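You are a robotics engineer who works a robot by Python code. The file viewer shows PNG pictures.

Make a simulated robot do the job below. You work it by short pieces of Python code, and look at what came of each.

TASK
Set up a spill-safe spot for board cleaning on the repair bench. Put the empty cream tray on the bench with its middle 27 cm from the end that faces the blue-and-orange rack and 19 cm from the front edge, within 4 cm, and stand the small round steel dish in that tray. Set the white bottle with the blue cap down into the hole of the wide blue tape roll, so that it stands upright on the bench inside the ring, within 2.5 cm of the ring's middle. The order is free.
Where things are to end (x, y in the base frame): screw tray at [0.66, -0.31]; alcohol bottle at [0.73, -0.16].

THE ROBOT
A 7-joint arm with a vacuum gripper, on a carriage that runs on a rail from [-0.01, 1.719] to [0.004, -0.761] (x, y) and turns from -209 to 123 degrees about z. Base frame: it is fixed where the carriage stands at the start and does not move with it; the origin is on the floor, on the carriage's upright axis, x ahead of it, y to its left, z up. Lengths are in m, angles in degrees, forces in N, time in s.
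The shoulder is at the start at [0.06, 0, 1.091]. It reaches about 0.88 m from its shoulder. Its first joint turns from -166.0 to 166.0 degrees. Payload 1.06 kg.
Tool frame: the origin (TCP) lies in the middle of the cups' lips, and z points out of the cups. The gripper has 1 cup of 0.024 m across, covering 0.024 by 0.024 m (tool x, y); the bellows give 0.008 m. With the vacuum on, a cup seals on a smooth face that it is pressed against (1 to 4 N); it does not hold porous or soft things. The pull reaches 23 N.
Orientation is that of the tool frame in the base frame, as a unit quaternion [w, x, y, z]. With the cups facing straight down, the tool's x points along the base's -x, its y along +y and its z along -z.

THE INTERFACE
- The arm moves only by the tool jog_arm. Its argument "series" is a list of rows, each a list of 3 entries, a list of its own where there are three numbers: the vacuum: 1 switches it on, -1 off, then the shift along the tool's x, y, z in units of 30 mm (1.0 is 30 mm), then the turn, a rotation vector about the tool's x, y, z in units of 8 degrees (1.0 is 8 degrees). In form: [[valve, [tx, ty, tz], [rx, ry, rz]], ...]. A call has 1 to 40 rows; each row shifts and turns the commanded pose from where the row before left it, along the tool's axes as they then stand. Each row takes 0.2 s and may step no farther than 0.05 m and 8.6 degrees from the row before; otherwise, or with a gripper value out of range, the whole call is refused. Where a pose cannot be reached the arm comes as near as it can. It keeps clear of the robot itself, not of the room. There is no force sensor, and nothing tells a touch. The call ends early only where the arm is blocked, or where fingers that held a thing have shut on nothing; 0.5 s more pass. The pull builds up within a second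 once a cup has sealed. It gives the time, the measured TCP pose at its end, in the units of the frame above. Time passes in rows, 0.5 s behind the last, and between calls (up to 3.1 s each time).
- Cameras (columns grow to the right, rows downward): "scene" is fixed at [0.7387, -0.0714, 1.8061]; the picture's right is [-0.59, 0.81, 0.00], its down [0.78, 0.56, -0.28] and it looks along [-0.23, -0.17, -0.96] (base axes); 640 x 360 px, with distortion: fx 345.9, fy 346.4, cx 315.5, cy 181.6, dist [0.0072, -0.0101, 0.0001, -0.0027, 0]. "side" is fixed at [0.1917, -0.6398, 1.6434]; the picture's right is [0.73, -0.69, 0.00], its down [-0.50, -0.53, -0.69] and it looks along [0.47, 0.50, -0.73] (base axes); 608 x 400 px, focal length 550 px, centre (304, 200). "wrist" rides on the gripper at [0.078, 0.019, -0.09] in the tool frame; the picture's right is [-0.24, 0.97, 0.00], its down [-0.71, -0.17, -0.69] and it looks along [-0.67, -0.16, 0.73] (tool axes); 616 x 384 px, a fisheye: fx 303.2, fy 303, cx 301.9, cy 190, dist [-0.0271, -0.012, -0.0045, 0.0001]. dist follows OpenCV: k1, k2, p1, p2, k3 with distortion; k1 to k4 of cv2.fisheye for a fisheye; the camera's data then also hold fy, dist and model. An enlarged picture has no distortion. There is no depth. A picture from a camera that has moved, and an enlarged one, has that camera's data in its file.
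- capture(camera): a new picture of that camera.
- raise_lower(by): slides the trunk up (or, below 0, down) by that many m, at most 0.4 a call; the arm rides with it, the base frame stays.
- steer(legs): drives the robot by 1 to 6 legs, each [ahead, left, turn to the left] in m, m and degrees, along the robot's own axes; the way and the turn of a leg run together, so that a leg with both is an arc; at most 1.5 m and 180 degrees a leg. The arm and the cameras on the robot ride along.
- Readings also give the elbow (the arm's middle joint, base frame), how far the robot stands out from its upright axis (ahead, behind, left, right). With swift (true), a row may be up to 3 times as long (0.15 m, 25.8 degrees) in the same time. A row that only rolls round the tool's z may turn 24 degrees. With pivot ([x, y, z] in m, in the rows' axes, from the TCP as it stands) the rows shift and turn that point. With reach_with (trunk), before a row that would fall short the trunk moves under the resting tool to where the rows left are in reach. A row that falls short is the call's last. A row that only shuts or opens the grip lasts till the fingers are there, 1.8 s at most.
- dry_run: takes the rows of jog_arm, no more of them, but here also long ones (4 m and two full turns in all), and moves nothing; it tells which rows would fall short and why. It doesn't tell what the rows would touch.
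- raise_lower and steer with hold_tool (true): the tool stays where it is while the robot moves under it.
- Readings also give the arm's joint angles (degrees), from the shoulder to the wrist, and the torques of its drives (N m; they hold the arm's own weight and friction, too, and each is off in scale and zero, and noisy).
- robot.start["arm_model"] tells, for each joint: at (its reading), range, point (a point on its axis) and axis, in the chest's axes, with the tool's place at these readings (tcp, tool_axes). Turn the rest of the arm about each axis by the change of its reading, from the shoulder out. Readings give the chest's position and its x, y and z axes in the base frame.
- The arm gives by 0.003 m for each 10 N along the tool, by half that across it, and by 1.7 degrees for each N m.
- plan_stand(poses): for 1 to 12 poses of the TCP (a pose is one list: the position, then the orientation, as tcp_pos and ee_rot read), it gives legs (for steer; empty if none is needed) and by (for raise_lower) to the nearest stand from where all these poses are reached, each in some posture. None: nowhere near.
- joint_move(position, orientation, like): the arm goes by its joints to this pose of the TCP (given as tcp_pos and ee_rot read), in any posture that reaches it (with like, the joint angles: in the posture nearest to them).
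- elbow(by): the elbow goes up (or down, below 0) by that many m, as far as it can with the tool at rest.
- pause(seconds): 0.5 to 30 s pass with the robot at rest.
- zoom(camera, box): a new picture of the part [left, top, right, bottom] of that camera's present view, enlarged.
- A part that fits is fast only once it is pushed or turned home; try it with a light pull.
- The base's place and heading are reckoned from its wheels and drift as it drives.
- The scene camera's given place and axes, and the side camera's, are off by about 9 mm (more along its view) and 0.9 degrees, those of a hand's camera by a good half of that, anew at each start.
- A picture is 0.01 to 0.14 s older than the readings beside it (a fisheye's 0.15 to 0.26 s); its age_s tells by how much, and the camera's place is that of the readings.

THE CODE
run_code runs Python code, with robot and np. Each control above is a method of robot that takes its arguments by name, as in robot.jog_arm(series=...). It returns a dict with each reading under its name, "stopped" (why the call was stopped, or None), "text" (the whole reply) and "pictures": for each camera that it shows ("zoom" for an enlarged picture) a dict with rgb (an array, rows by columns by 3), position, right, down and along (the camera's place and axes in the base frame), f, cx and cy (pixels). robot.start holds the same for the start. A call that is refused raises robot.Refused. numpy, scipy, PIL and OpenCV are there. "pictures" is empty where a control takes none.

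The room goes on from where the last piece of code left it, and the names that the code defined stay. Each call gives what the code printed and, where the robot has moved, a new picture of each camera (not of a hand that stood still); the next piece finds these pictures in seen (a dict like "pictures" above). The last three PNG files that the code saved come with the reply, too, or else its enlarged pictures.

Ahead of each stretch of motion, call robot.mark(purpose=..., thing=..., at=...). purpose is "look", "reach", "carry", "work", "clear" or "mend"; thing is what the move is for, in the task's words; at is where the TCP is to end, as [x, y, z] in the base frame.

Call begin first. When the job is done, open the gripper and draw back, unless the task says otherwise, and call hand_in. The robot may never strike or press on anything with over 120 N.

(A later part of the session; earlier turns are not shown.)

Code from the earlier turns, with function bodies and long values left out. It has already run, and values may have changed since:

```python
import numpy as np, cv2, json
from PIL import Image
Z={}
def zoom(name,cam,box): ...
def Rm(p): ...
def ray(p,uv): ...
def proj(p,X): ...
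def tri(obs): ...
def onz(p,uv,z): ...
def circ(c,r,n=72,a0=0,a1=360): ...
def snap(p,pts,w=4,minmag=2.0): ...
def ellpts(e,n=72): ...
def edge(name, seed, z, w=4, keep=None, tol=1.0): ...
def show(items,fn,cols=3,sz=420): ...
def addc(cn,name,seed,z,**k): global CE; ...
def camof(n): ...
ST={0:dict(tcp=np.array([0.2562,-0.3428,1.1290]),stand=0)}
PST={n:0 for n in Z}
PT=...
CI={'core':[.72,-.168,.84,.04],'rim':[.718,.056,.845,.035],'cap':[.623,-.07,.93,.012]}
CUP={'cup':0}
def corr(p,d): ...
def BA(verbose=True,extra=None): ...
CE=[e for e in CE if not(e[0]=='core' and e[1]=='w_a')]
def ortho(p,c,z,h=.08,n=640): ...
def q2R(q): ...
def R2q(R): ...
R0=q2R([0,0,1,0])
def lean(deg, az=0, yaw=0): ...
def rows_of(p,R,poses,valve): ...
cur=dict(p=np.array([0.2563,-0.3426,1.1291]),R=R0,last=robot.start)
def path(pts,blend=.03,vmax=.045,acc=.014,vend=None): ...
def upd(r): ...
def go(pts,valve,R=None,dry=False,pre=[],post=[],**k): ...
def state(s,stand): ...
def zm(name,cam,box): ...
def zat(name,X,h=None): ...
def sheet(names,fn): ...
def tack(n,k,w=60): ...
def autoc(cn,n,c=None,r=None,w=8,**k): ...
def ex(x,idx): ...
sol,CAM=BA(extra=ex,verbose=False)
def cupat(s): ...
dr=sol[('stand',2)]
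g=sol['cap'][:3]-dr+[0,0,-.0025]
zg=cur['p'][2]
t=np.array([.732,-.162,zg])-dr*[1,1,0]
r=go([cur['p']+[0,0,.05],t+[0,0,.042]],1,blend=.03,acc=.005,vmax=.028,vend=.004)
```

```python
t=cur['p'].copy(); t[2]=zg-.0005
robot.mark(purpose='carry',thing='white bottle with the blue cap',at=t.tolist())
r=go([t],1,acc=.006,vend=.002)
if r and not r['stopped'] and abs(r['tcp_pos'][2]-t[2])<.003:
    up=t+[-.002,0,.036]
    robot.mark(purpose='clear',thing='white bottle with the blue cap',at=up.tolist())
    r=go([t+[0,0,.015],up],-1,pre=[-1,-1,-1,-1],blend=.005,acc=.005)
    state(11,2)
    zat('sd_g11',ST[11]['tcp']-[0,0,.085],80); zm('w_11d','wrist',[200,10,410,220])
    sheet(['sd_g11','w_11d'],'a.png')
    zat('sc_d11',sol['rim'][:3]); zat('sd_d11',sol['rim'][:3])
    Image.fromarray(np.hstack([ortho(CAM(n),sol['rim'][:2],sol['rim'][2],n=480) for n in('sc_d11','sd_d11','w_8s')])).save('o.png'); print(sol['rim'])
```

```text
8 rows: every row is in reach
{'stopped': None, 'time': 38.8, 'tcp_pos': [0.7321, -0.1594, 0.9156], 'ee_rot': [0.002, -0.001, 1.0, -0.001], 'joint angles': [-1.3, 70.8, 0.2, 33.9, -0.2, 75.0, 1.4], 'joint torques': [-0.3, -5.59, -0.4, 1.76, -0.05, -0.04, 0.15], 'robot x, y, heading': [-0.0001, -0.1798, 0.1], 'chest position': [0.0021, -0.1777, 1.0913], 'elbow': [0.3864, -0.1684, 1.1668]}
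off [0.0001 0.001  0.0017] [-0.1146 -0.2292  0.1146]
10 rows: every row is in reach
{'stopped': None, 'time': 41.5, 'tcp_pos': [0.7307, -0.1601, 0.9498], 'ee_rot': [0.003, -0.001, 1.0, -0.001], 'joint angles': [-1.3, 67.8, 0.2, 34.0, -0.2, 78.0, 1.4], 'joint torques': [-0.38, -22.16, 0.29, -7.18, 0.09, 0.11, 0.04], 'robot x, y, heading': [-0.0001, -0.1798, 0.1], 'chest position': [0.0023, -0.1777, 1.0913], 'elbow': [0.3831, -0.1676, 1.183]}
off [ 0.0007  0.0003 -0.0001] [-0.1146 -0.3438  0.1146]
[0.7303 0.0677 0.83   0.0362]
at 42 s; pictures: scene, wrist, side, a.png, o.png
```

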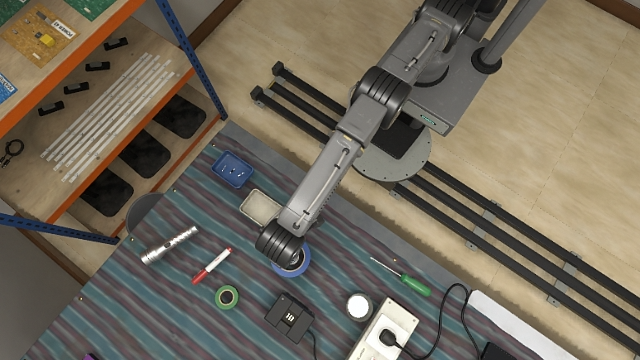

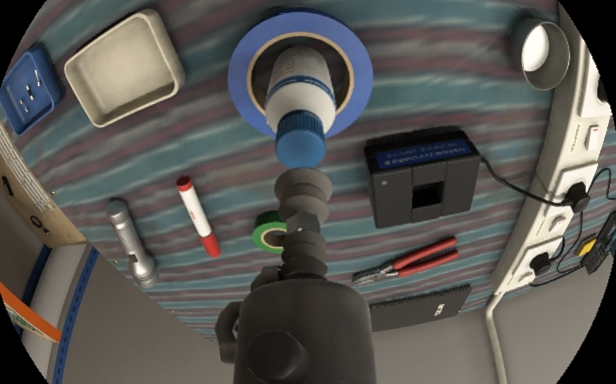

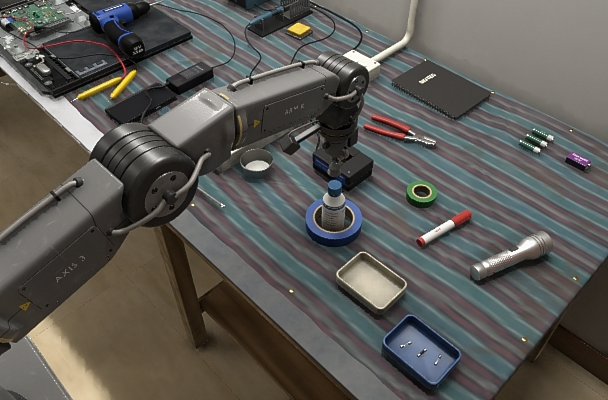

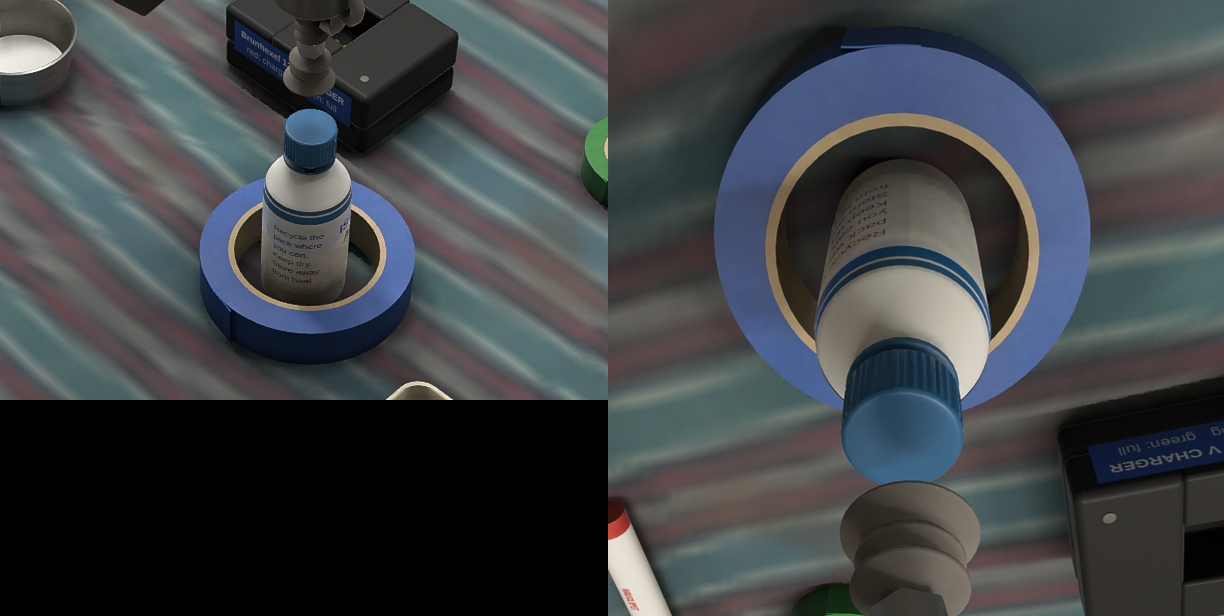

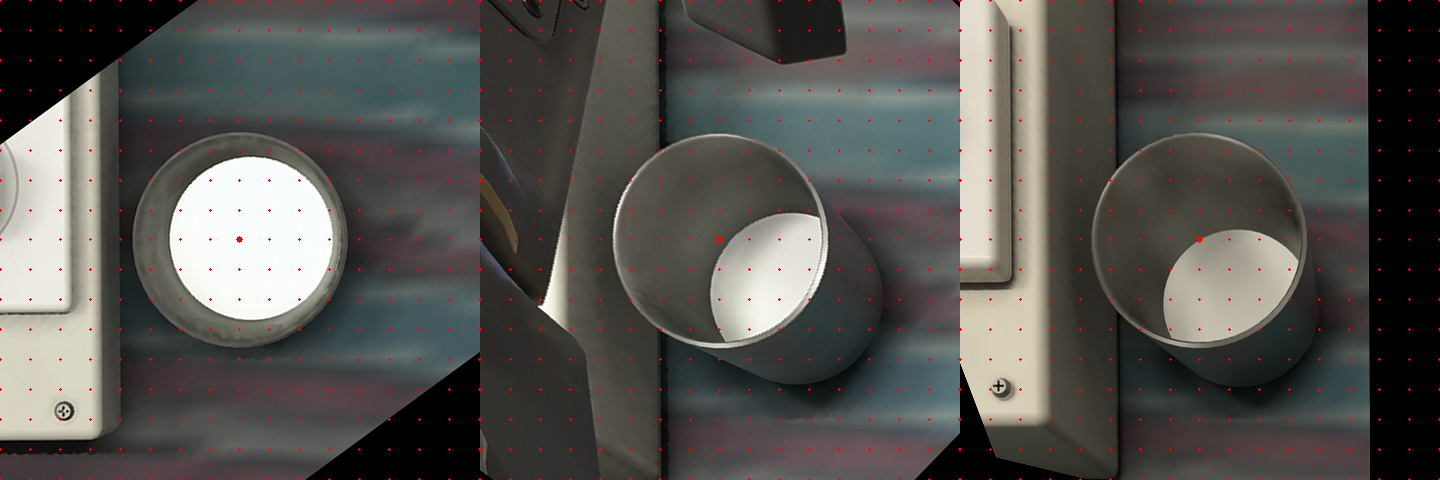

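```python
robot.mark(purpose='reach',thing='small round steel dish',at=[.730,.068,.80])
r=robot.steer(legs=[[-0.0013,0.2295,0]]); upd(r)
cur['p']=np.array(r['tcp_pos'])
if not r['stopped']:
    r=go([np.array([.730,.0677,.85])-dr],-1,R=lean(3),acc=.008,vend=.006)
    state(12,3)
    zat('sd_g12',ST[12]['tcp']-[0,0,.015]); zm('w_12d','wrist',[200,70,410,280])
    sheet(['sd_g12','w_12d'],'a.png')
    Image.fromarray(ortho(CAM('w_12d'),ST[12]['tcp'][:2],.83)).save('o.png')
```

```text
{'stopped': None, 'time': 43.4, 'tcp_pos': [0.7289, 0.0678, 0.9503], 'ee_rot': [0.002, -0.001, 1.0, -0.002], 'joint angles': [-1.3, 67.9, 0.2, 33.7, -0.2, 78.1, 1.4], 'joint torques': [-0.89, -22.52, 0.25, -6.8, 0.07, 0.04, 0.02], 'robot x, y, heading': [0.0016, 0.0482, 0.1], 'chest position': [0.0003, 0.0498, 1.0913], 'elbow': [0.3811, 0.0604, 1.1813]}
8 rows: every row is in reach
{'stopped': None, 'time': 45.3, 'tcp_pos': [0.7311, 0.0697, 0.8503], 'ee_rot': [0.025, -0.001, 1.0, 0.001], 'joint angles': [-1.4, 73.1, 0.2, 40.5, -0.2, 63.5, 1.5], 'joint torques': [-0.71, -23.03, 0.05, -6.58, 0.1, -0.07, -0.01], 'robot x, y, heading': [-0.0014, 0.0491, 0.3], 'chest position': [0.0002, 0.0503, 1.0913], 'elbow': [0.3891, 0.0597, 1.1498]}
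off [0.0011 0.0004 0.0001] [0.1115 0.1358 0.1175]
at 45 s; pictures: scene, wrist, side, a.png, o.png
```

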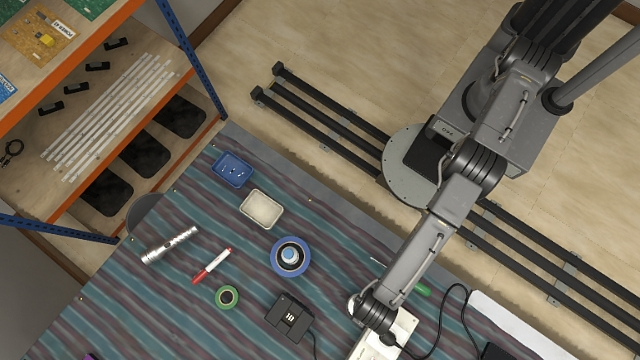

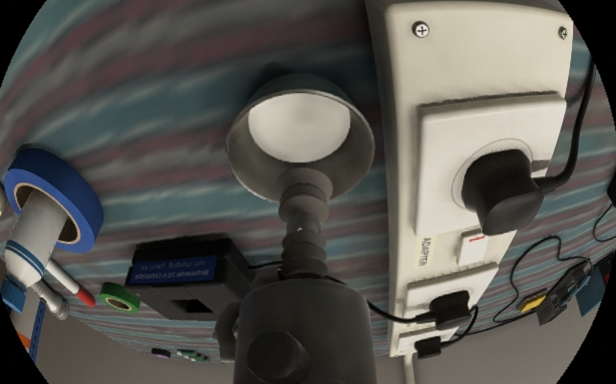

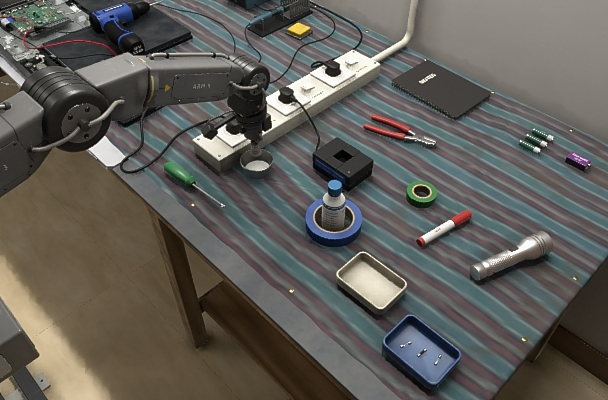

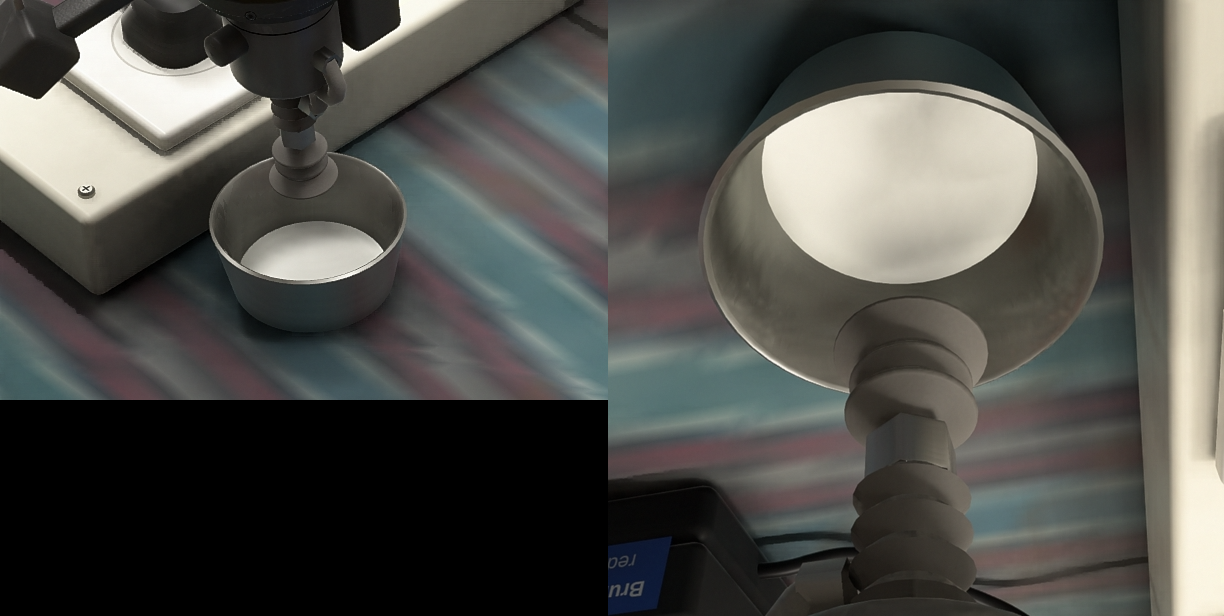

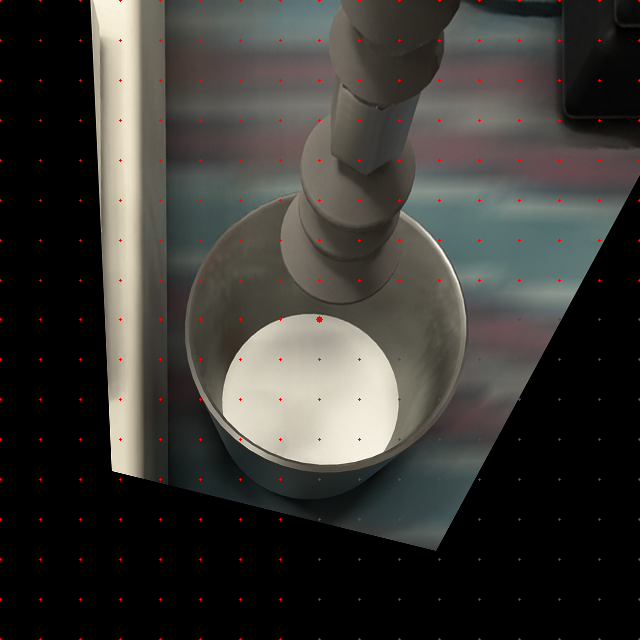

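```python
addc('rim','w_12d',[(90,240),(298,80),(495,230),(180,371),(430,358)],.83,w=4,keep=lambda u,v:v<385)
addc('rim','w_8s',[(77,372),(265,218),(365,290),(170,439)],.83,w=3)
addc('floor','w_12d',[(154,160),(292,283),(430,160),(200,250)],.801,keep=lambda u,v:v>140)
addc('floor','sd_g12',[(240,258),(312,221),(383,249),(270,230)],.801,w=3,keep=lambda u,v:v<250)
addc('cup12','sd_g12',[(270,175),(303,198),(338,174),(330,160)],.85,w=3,keep=lambda u,v:v>170)
CI['floor']=[.73,.068,.801,.028]
PT['s1']+=[('w_8s',(564,109))]
sol,CAM=BA(extra=ex,verbose=False)
print('cup',cupat(12),'rim',sol['rim'],'floor',sol['floor'],sol[('stand',3)])
show([(n,q) for c,n,q in CE[-5:]],'edges.png',cols=5,sz=300)
d=sol['floor'][:3]-cupat(12); print(d)
if np.abs(d[:2]).max()<.005 and -.053<d[2]<-.046:
    dr=sol[('stand',3)]; cur['p']=cupat(12)-dr
    g=cur['p']+d+[0,0,-.003]
    robot.mark(purpose='reach',thing='small round steel dish',at=g.tolist())
    r=go([g],-1,acc=.007,vend=.0025,post=[1,1,1,1])
    if r:
        state(13,3)
        zat('sd_g13',ST[13]['tcp']+[0,0,.025]); zm('w_13d','wrist',[210,110,400,300])
        sheet(['sd_g13','w_13d'],'a.png')
```

```text
w_12d 48 [0.731  0.0681 0.83  ] 0.0336
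w_8s 65 [0.7316 0.0658 0.83  ] 0.0349
w_12d 44 [0.7329 0.0676 0.801 ] 0.0268
sd_g12 26 [0.7292 0.0786 0.801 ] 0.0283
sd_g12 36 [0.7283 0.0786 0.85  ] 0.0124
cup [0.7315 0.0699 0.8507] rim [0.7303 0.0679 0.8296 0.036 ] floor [0.7303 0.0678 0.8016 0.028 ] [0.0004 0.0002 0.0004]
[-0.0012 -0.0021 -0.0491]
12 rows: every row is in reach
{'stopped': None, 'time': 48.3, 'tcp_pos': [0.7303, 0.0674, 0.7994], 'ee_rot': [0.028, -0.001, 1.0, -0.003], 'joint angles': [-1.4, 79.0, 0.0, 37.5, -0.4, 60.4, 1.6], 'joint torques': [-0.9, -5.25, 0.18, 2.22, 0.11, 0.35, 0.06], 'robot x, y, heading': [-0.0014, 0.0491, 0.3], 'chest position': [0.0001, 0.0503, 1.0913], 'elbow': [0.3922, 0.0582, 1.1151]}
off [ 0.0004 -0.0002  0.0012] [-0.3465 -0.2077  0.1055]
at 48 s; pictures: scene, wrist, side, edges.png, a.png
```

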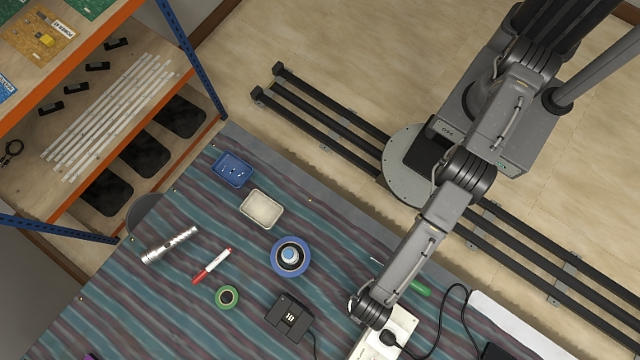

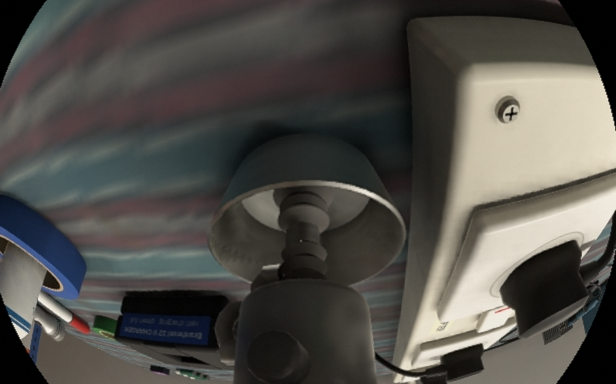

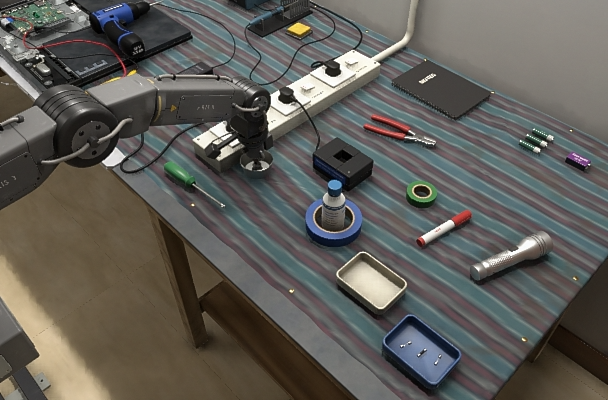

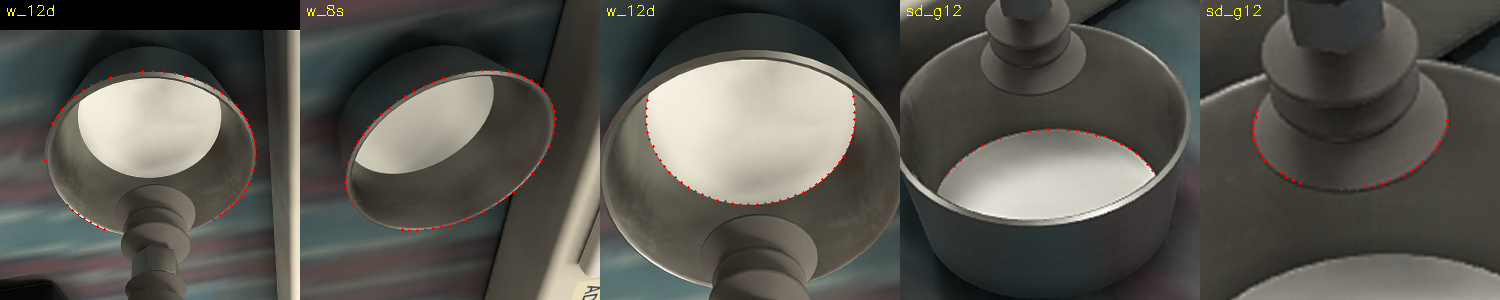

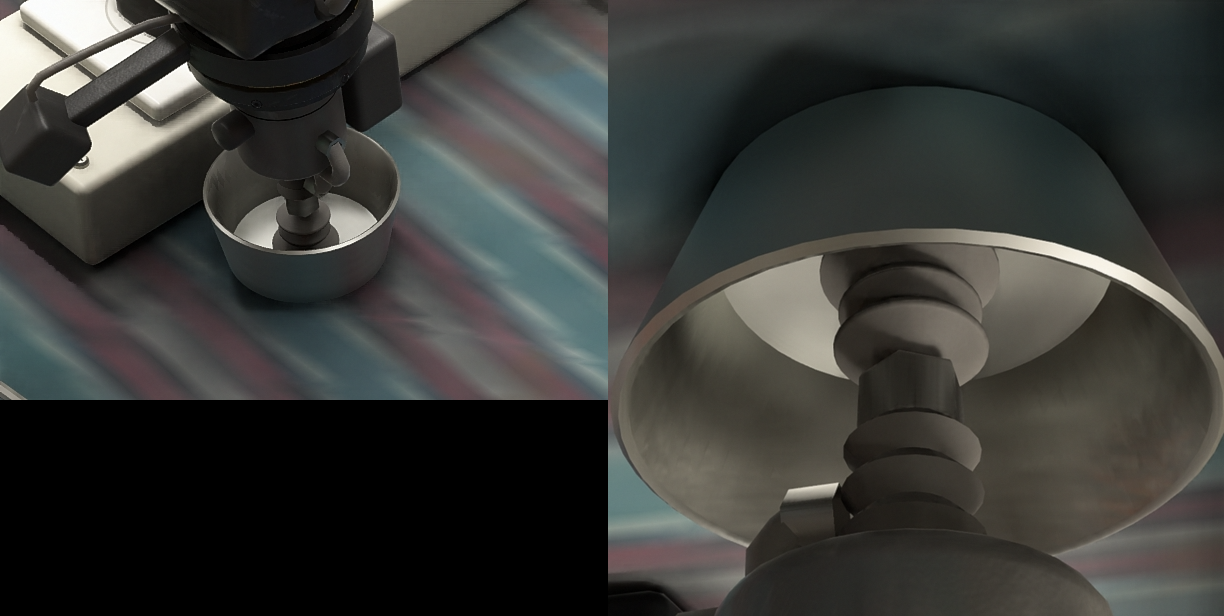

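```python
zd=cur['p'][2]
robot.mark(purpose='carry',thing='small round steel dish',at=[.676,-.311,.803])
r=go([cur['p']+[0,-.006,.085],[.675,-.06,.955]],1,blend=.05,acc=.007,vmax=.036)
if r:
    state(14,3)
    zat('sd_g14',ST[14]['tcp']+[0,0,.025]); zm('w_14d','wrist',[210,110,400,300])
    sheet(['sd_g14','w_14d'],'a.png')
    zat('sd_t14',[.677,-.31,.825]); zat('sc_t14',[.677,-.31,.825])
    Image.fromarray(np.hstack([ortho(CAM(n),[.676,-.3115],.824,n=640) for n in('sc_t14','sd_t14')])).save('o.png')
```

```text
12 rows: every row is in reach
{'stopped': None, 'time': 51.2, 'tcp_pos': [0.6743, -0.0601, 0.9535], 'ee_rot': [0.028, -0.001, 1.0, -0.003], 'joint angles': [10.6, 51.9, 0.2, 63.5, 0.2, 61.5, -10.5], 'joint torques': [-0.58, -6.37, -0.04, 0.64, 0.06, 0.29, 0.03], 'robot x, y, heading': [-0.0014, 0.0491, 0.3], 'chest position': [0.0004, 0.0503, 1.0913], 'elbow': [0.3375, -0.0016, 1.266]}
off [-0.0007 -0.0001 -0.0015] [-0.3465 -0.2077  0.1055]
at 51 s; pictures: scene, wrist, side, a.png, o.png
```

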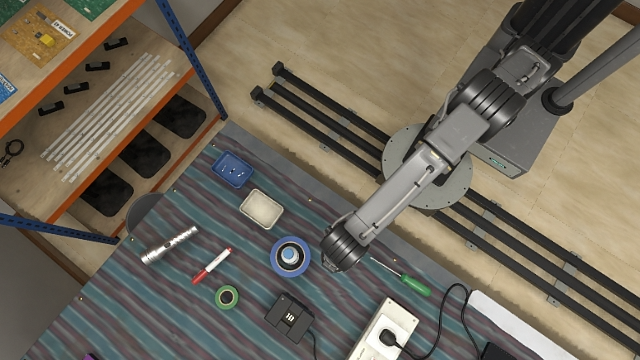

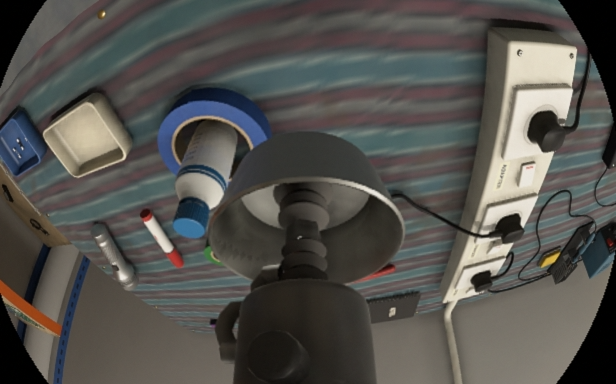

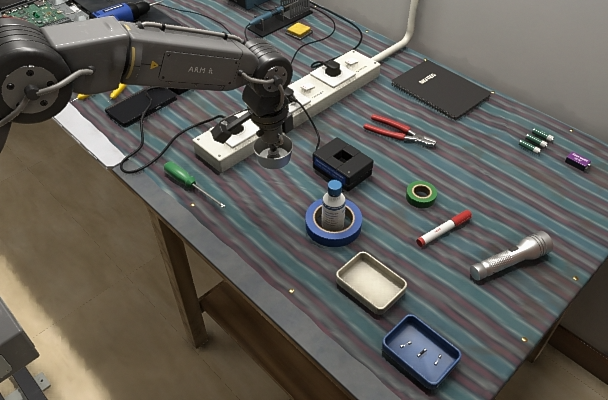

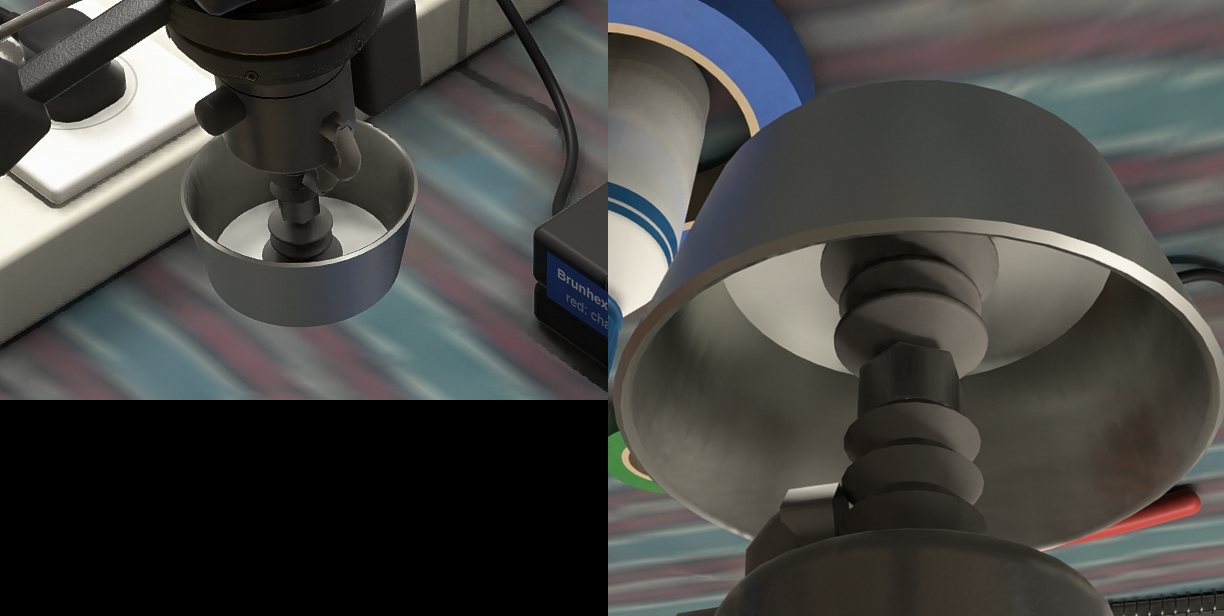

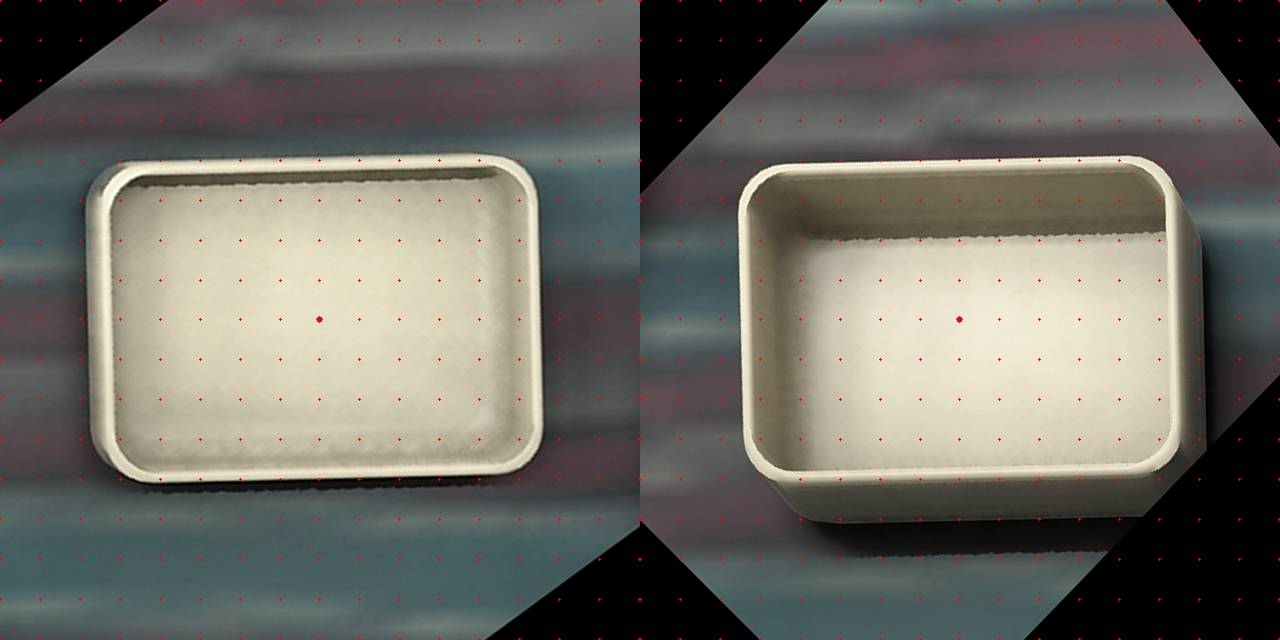

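```python
r=robot.steer(legs=[[0.0014,-0.2515,0]]); upd(r)
cur['p']=np.array(r['tcp_pos'])
if not r['stopped']:
    r=go([[.676,-.312,.836]],1,acc=.008,vend=.005)
    state(15,4)
    zat('sd_g15',ST[15]['tcp']+[0,0,.0],58); zat('sc_g15',ST[15]['tcp']); zm('w_15d','wrist',[170,60,440,330])
    sheet(['sd_g15','w_15d'],'a.png')
    Image.fromarray(np.vstack([np.hstack([ortho(CAM(n),[.6763,-.312],z,n=480) for n in('sc_g15','sd_g15','w_15d')]) for z in(.824,ST[15]['tcp'][2]+.0285)])).save('o.png')
```

```text
{'stopped': None, 'time': 53.2, 'tcp_pos': [0.6766, -0.31, 0.9534], 'ee_rot': [0.028, -0.001, 1.0, -0.003], 'joint angles': [10.6, 51.9, 0.2, 63.5, 0.2, 61.4, -10.5], 'joint torques': [-0.48, -6.72, 0.17, 1.28, 0.08, 0.11, -0.03], 'robot x, y, heading': [0.0013, -0.1978, -0.1], 'chest position': [0.0006, -0.1995, 1.0913], 'elbow': [0.3394, -0.2525, 1.2676]}
9 rows: every row is in reach
{'stopped': None, 'time': 55.4, 'tcp_pos': [0.6753, -0.3134, 0.8352], 'ee_rot': [0.028, -0.001, 1.0, -0.003], 'joint angles': [10.8, 62.9, 0.2, 63.3, 0.2, 50.5, -10.8], 'joint torques': [-0.82, -7.34, 0.3, 0.9, 0.07, 0.11, 0.08], 'robot x, y, heading': [0.0024, -0.1994, 0.2], 'chest position': [0.0008, -0.199, 1.0913], 'elbow': [0.3669, -0.2555, 1.2108]}
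off [-0.0007 -0.0014 -0.0008] [-0.3465 -0.2077  0.1055]
at 55 s; pictures: scene, wrist, side, a.png, o.png
```

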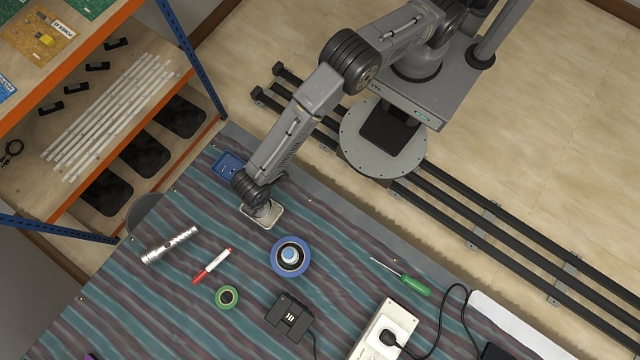

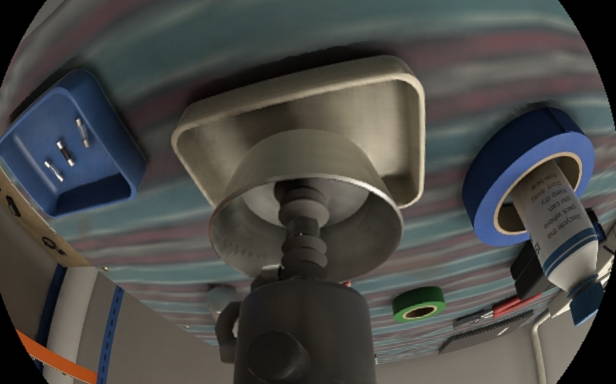

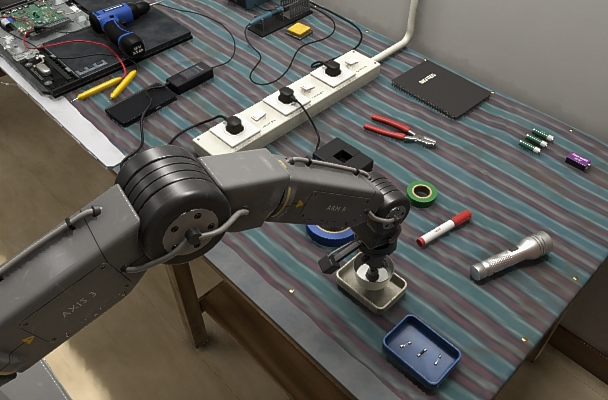

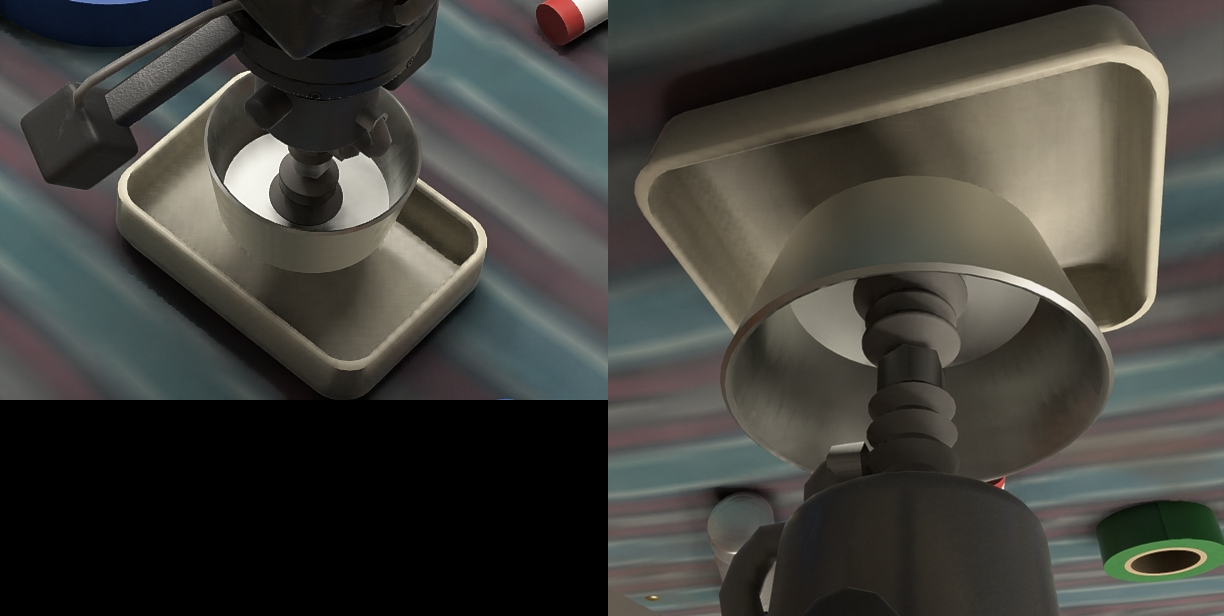

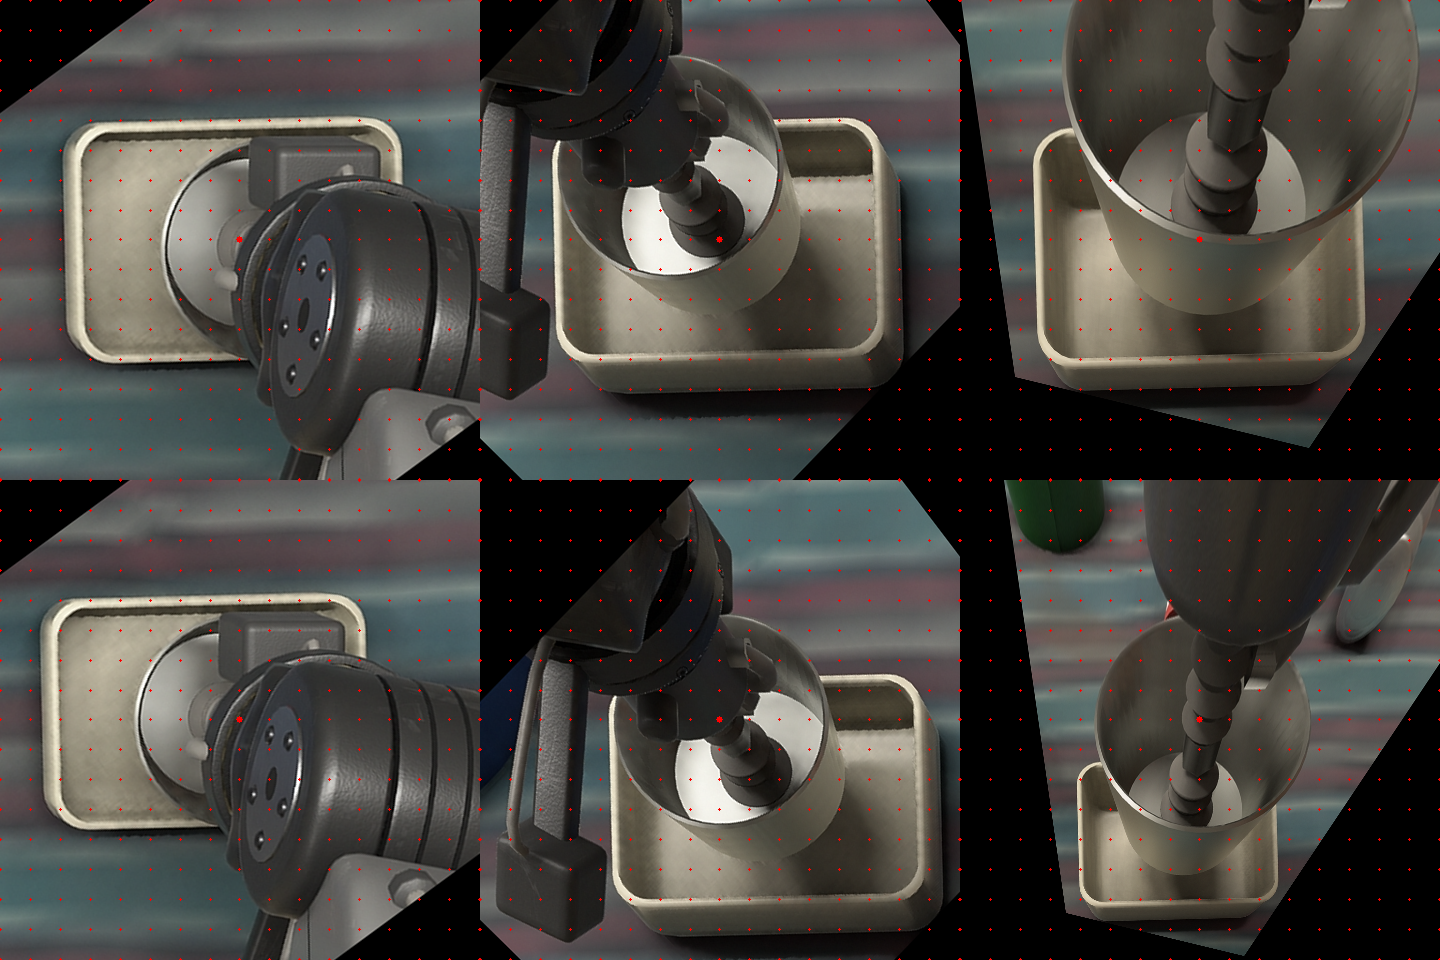

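```python
t=cur['p']+[0,0.0005,-.0332]
robot.mark(purpose='carry',thing='small round steel dish',at=t.tolist())
r=go([t],1,acc=.006,vend=.002)
state(16,4)
zat('sd_g16',ST[16]['tcp']+[0,0,.02],58); zm('w_16d','wrist',[210,110,400,300])
sheet(['sd_g16','w_16d'],'a.png')
```

```text
7 rows: every row is in reach
{'stopped': None, 'time': 57.0, 'tcp_pos': [0.6757, -0.314, 0.8063], 'ee_rot': [0.029, -0.001, 1.0, -0.003], 'joint angles': [10.8, 66.5, 0.2, 61.8, 0.2, 48.4, -10.8], 'joint torques': [-0.6, -3.23, 0.08, 1.89, 0.06, -0.1, 0.01], 'robot x, y, heading': [0.0024, -0.1994, 0.2], 'chest position': [-0.0005, -0.1997, 1.0916], 'elbow': [0.3749, -0.2575, 1.1887]}
off [-0.0003 -0.0025  0.0035] [-0.3465 -0.3222  0.1055]
at 57 s; pictures: scene, wrist, side, a.png
```

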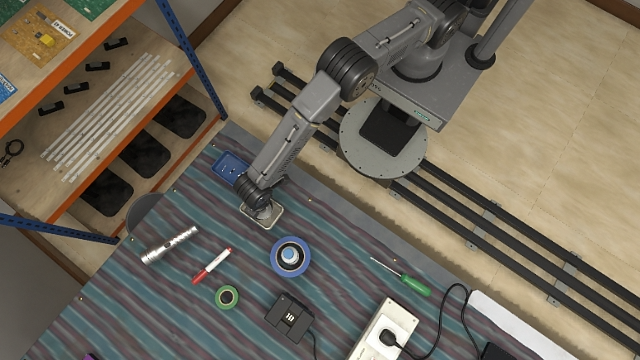

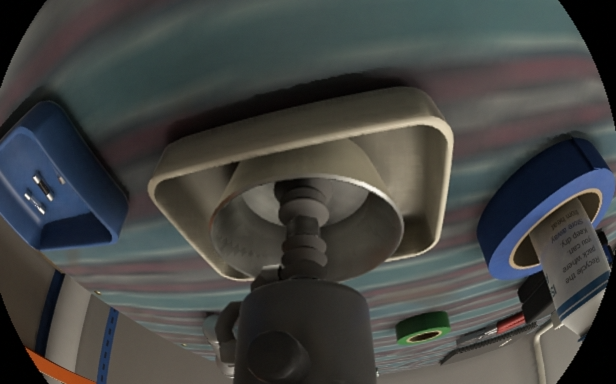

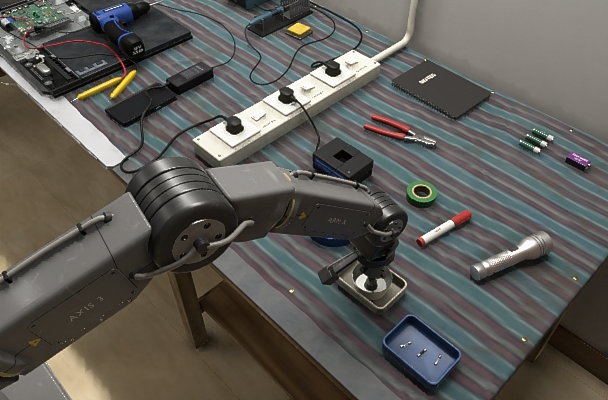

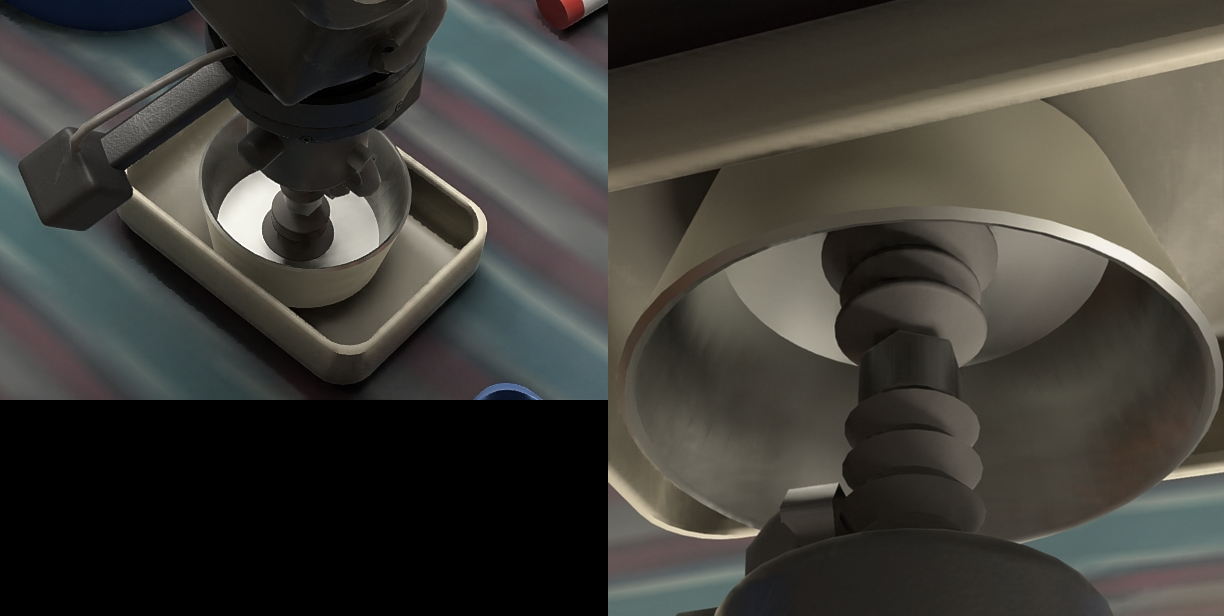

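```python
up=np.array([.53,-.305,1.0])
robot.mark(purpose='clear',thing='small round steel dish',at=up.tolist())
r=go([cur['p']+[0,0,.10],up],-1,R=R0,pre=[-1,-1,-1,-1],blend=.045,acc=.006,vend=.012)
state(17,4)
zat('sd_f',[.70,-.24,.85],85); zat('sc_f',[.70,-.24,.83],80); zat('sc_ft',[.676,-.312,.825]); zat('sd_ft',[.676,-.312,.825]); zat('sc_fb',[.733,-.162,.87]); zat('sd_fb',[.733,-.162,.86],62)
sheet(['sd_f','sc_f'],'a.png')
Image.fromarray(np.vstack([np.hstack([ortho(CAM(n),[.6763,-.312],.824,n=440) for n in('sc_ft','sd_ft')]+[ortho(CAM('sd_ft'),[.6763,-.312],.833,n=440)]),
 np.hstack([ortho(CAM('sc_fb'),[.734,-.162],.825,n=440),ortho(CAM('sc_fb'),[.734,-.162],.9167,n=440),ortho(CAM('sd_fb'),[.734,-.162],.9167,n=440)])])).save('o.png')
Z['scene17']=robot.capture(camera='scene')['pictures']['scene']; PST['scene17']=17
Image.fromarray(np.hstack([ortho(CAM(n),[.75,-.2],.81,h=.4,n=720) for n in('scene0','scene17')])).save('o2.png')
```

```text
16 rows: every row is in reach
{'stopped': None, 'time': 61.2, 'tcp_pos': [0.5285, -0.3066, 0.9992], 'ee_rot': [0.001, -0.002, 1.0, -0.004], 'joint angles': [12.6, 25.7, -0.4, 100.7, -0.2, 53.3, -12.9], 'joint torques': [-0.69, -14.33, -0.17, -6.49, 0.05, 0.13, 0.07], 'robot x, y, heading': [0.0024, -0.1994, 0.2], 'chest position': [-0.0, -0.1998, 1.0915], 'elbow': [0.234, -0.2388, 1.3735]}
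off [-0.0015 -0.0016 -0.0008] [-0.4584 -0.1146  0.2292]
at 61 s; pictures: scene, wrist, side, a.png, o.png, o2.png
```

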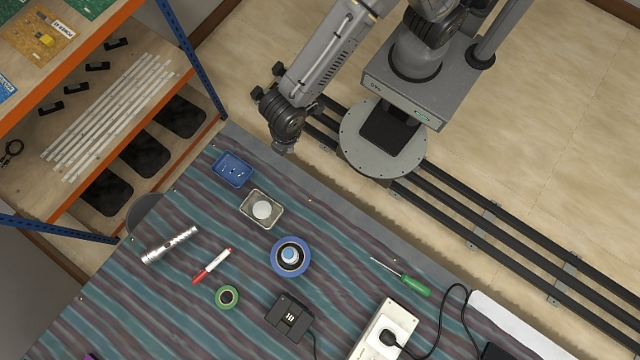

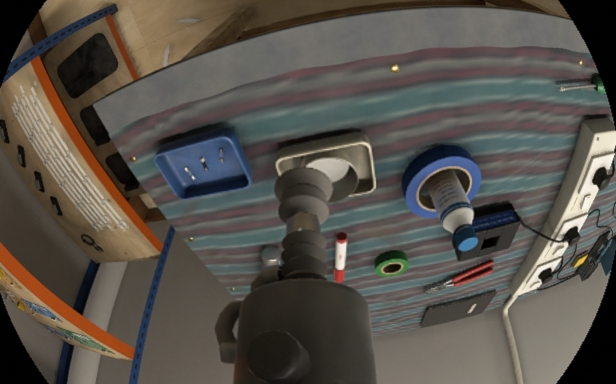

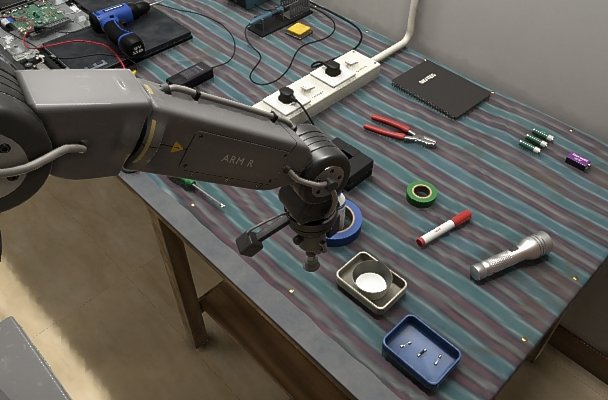

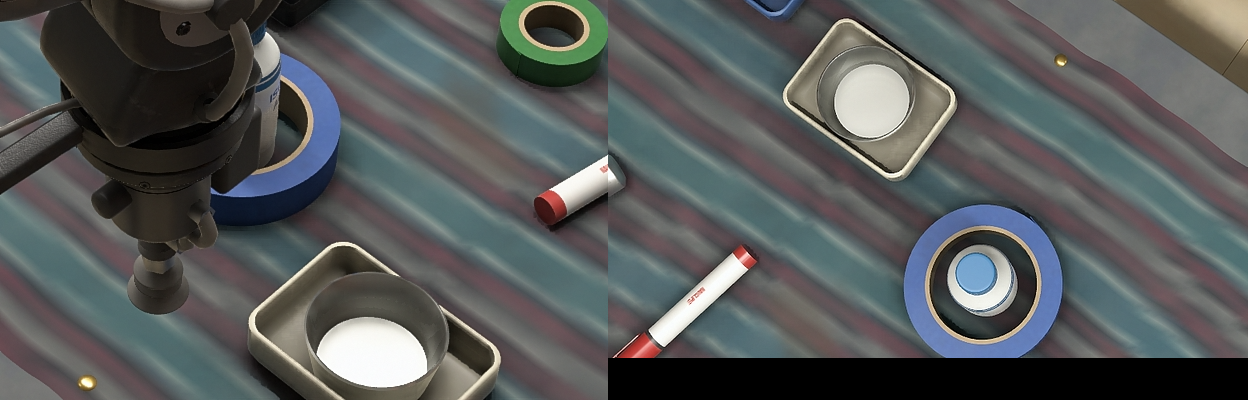

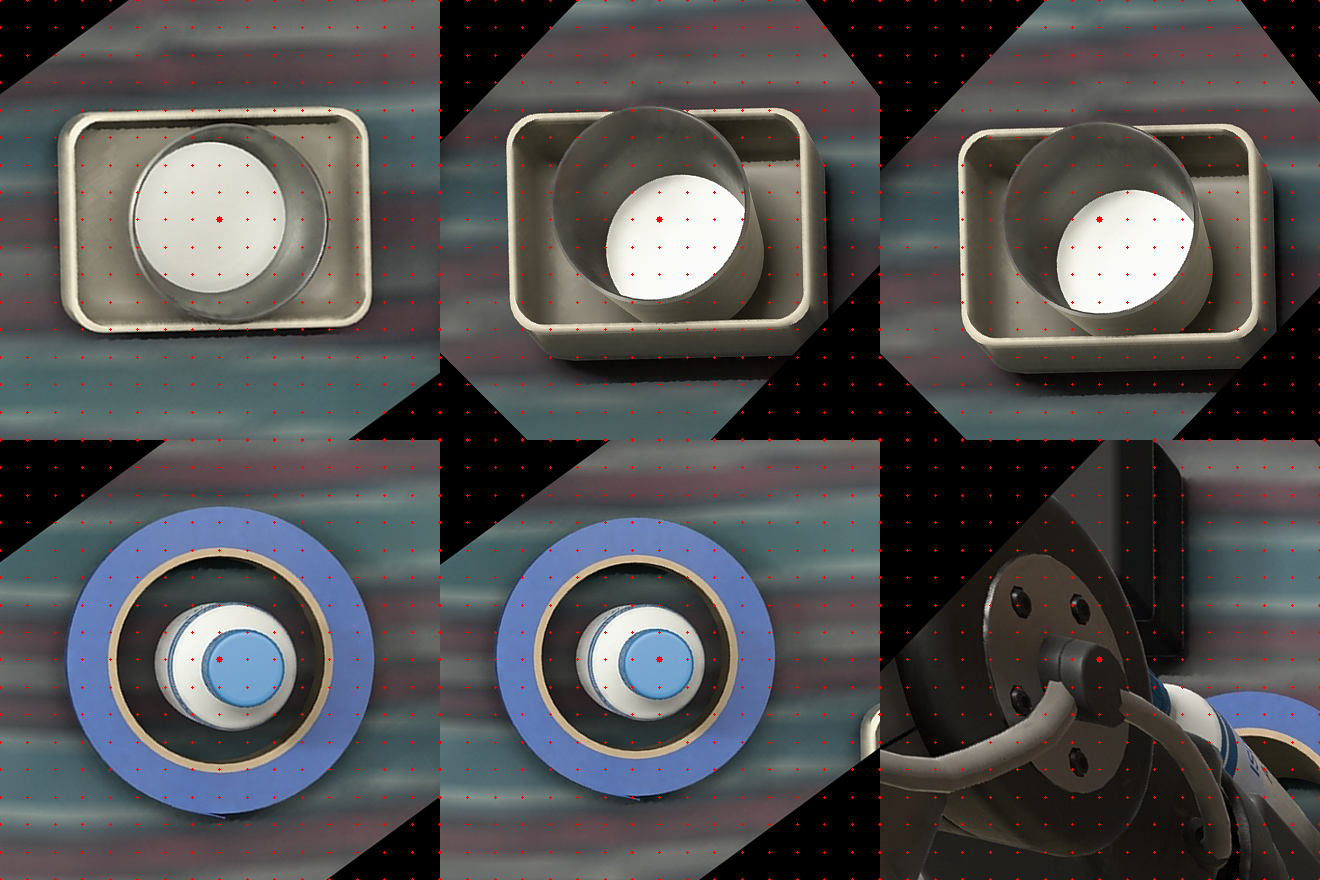

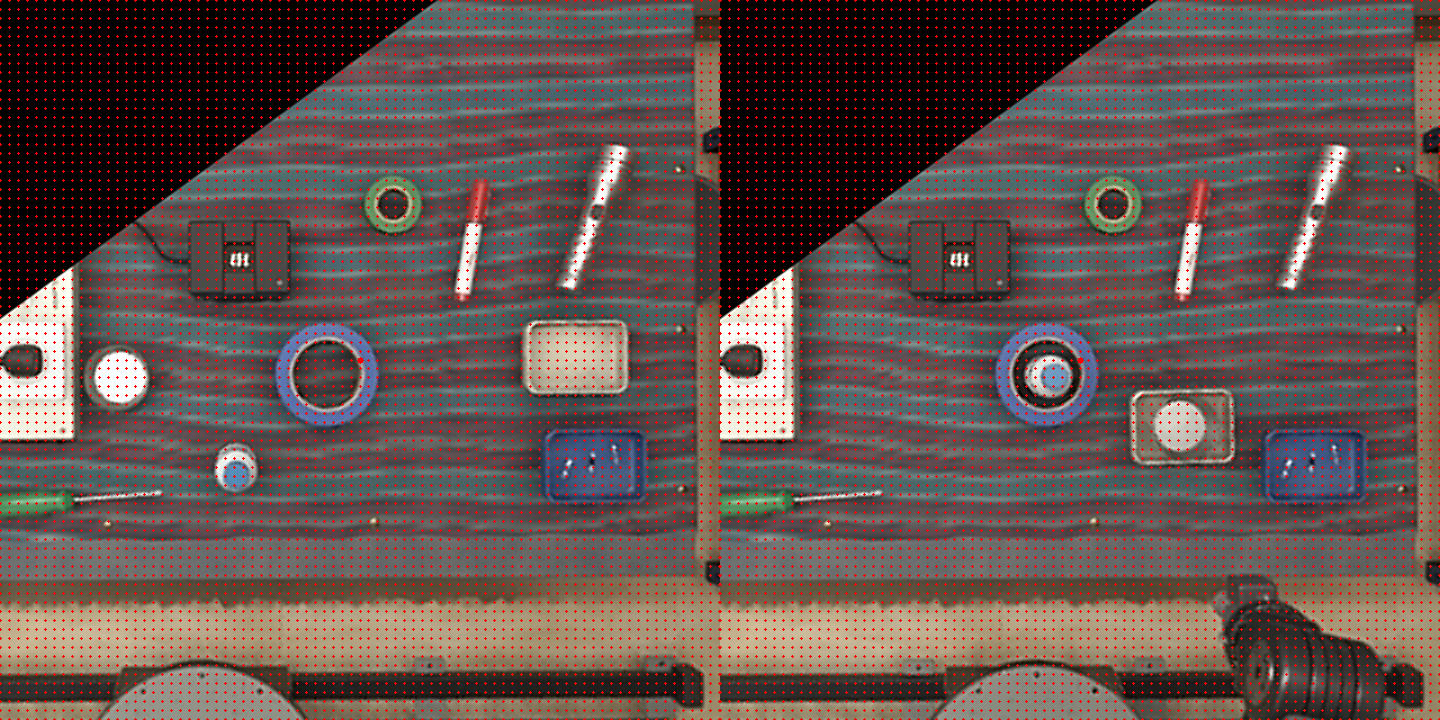

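Request:
hand_in()

```text
Handed in.
```

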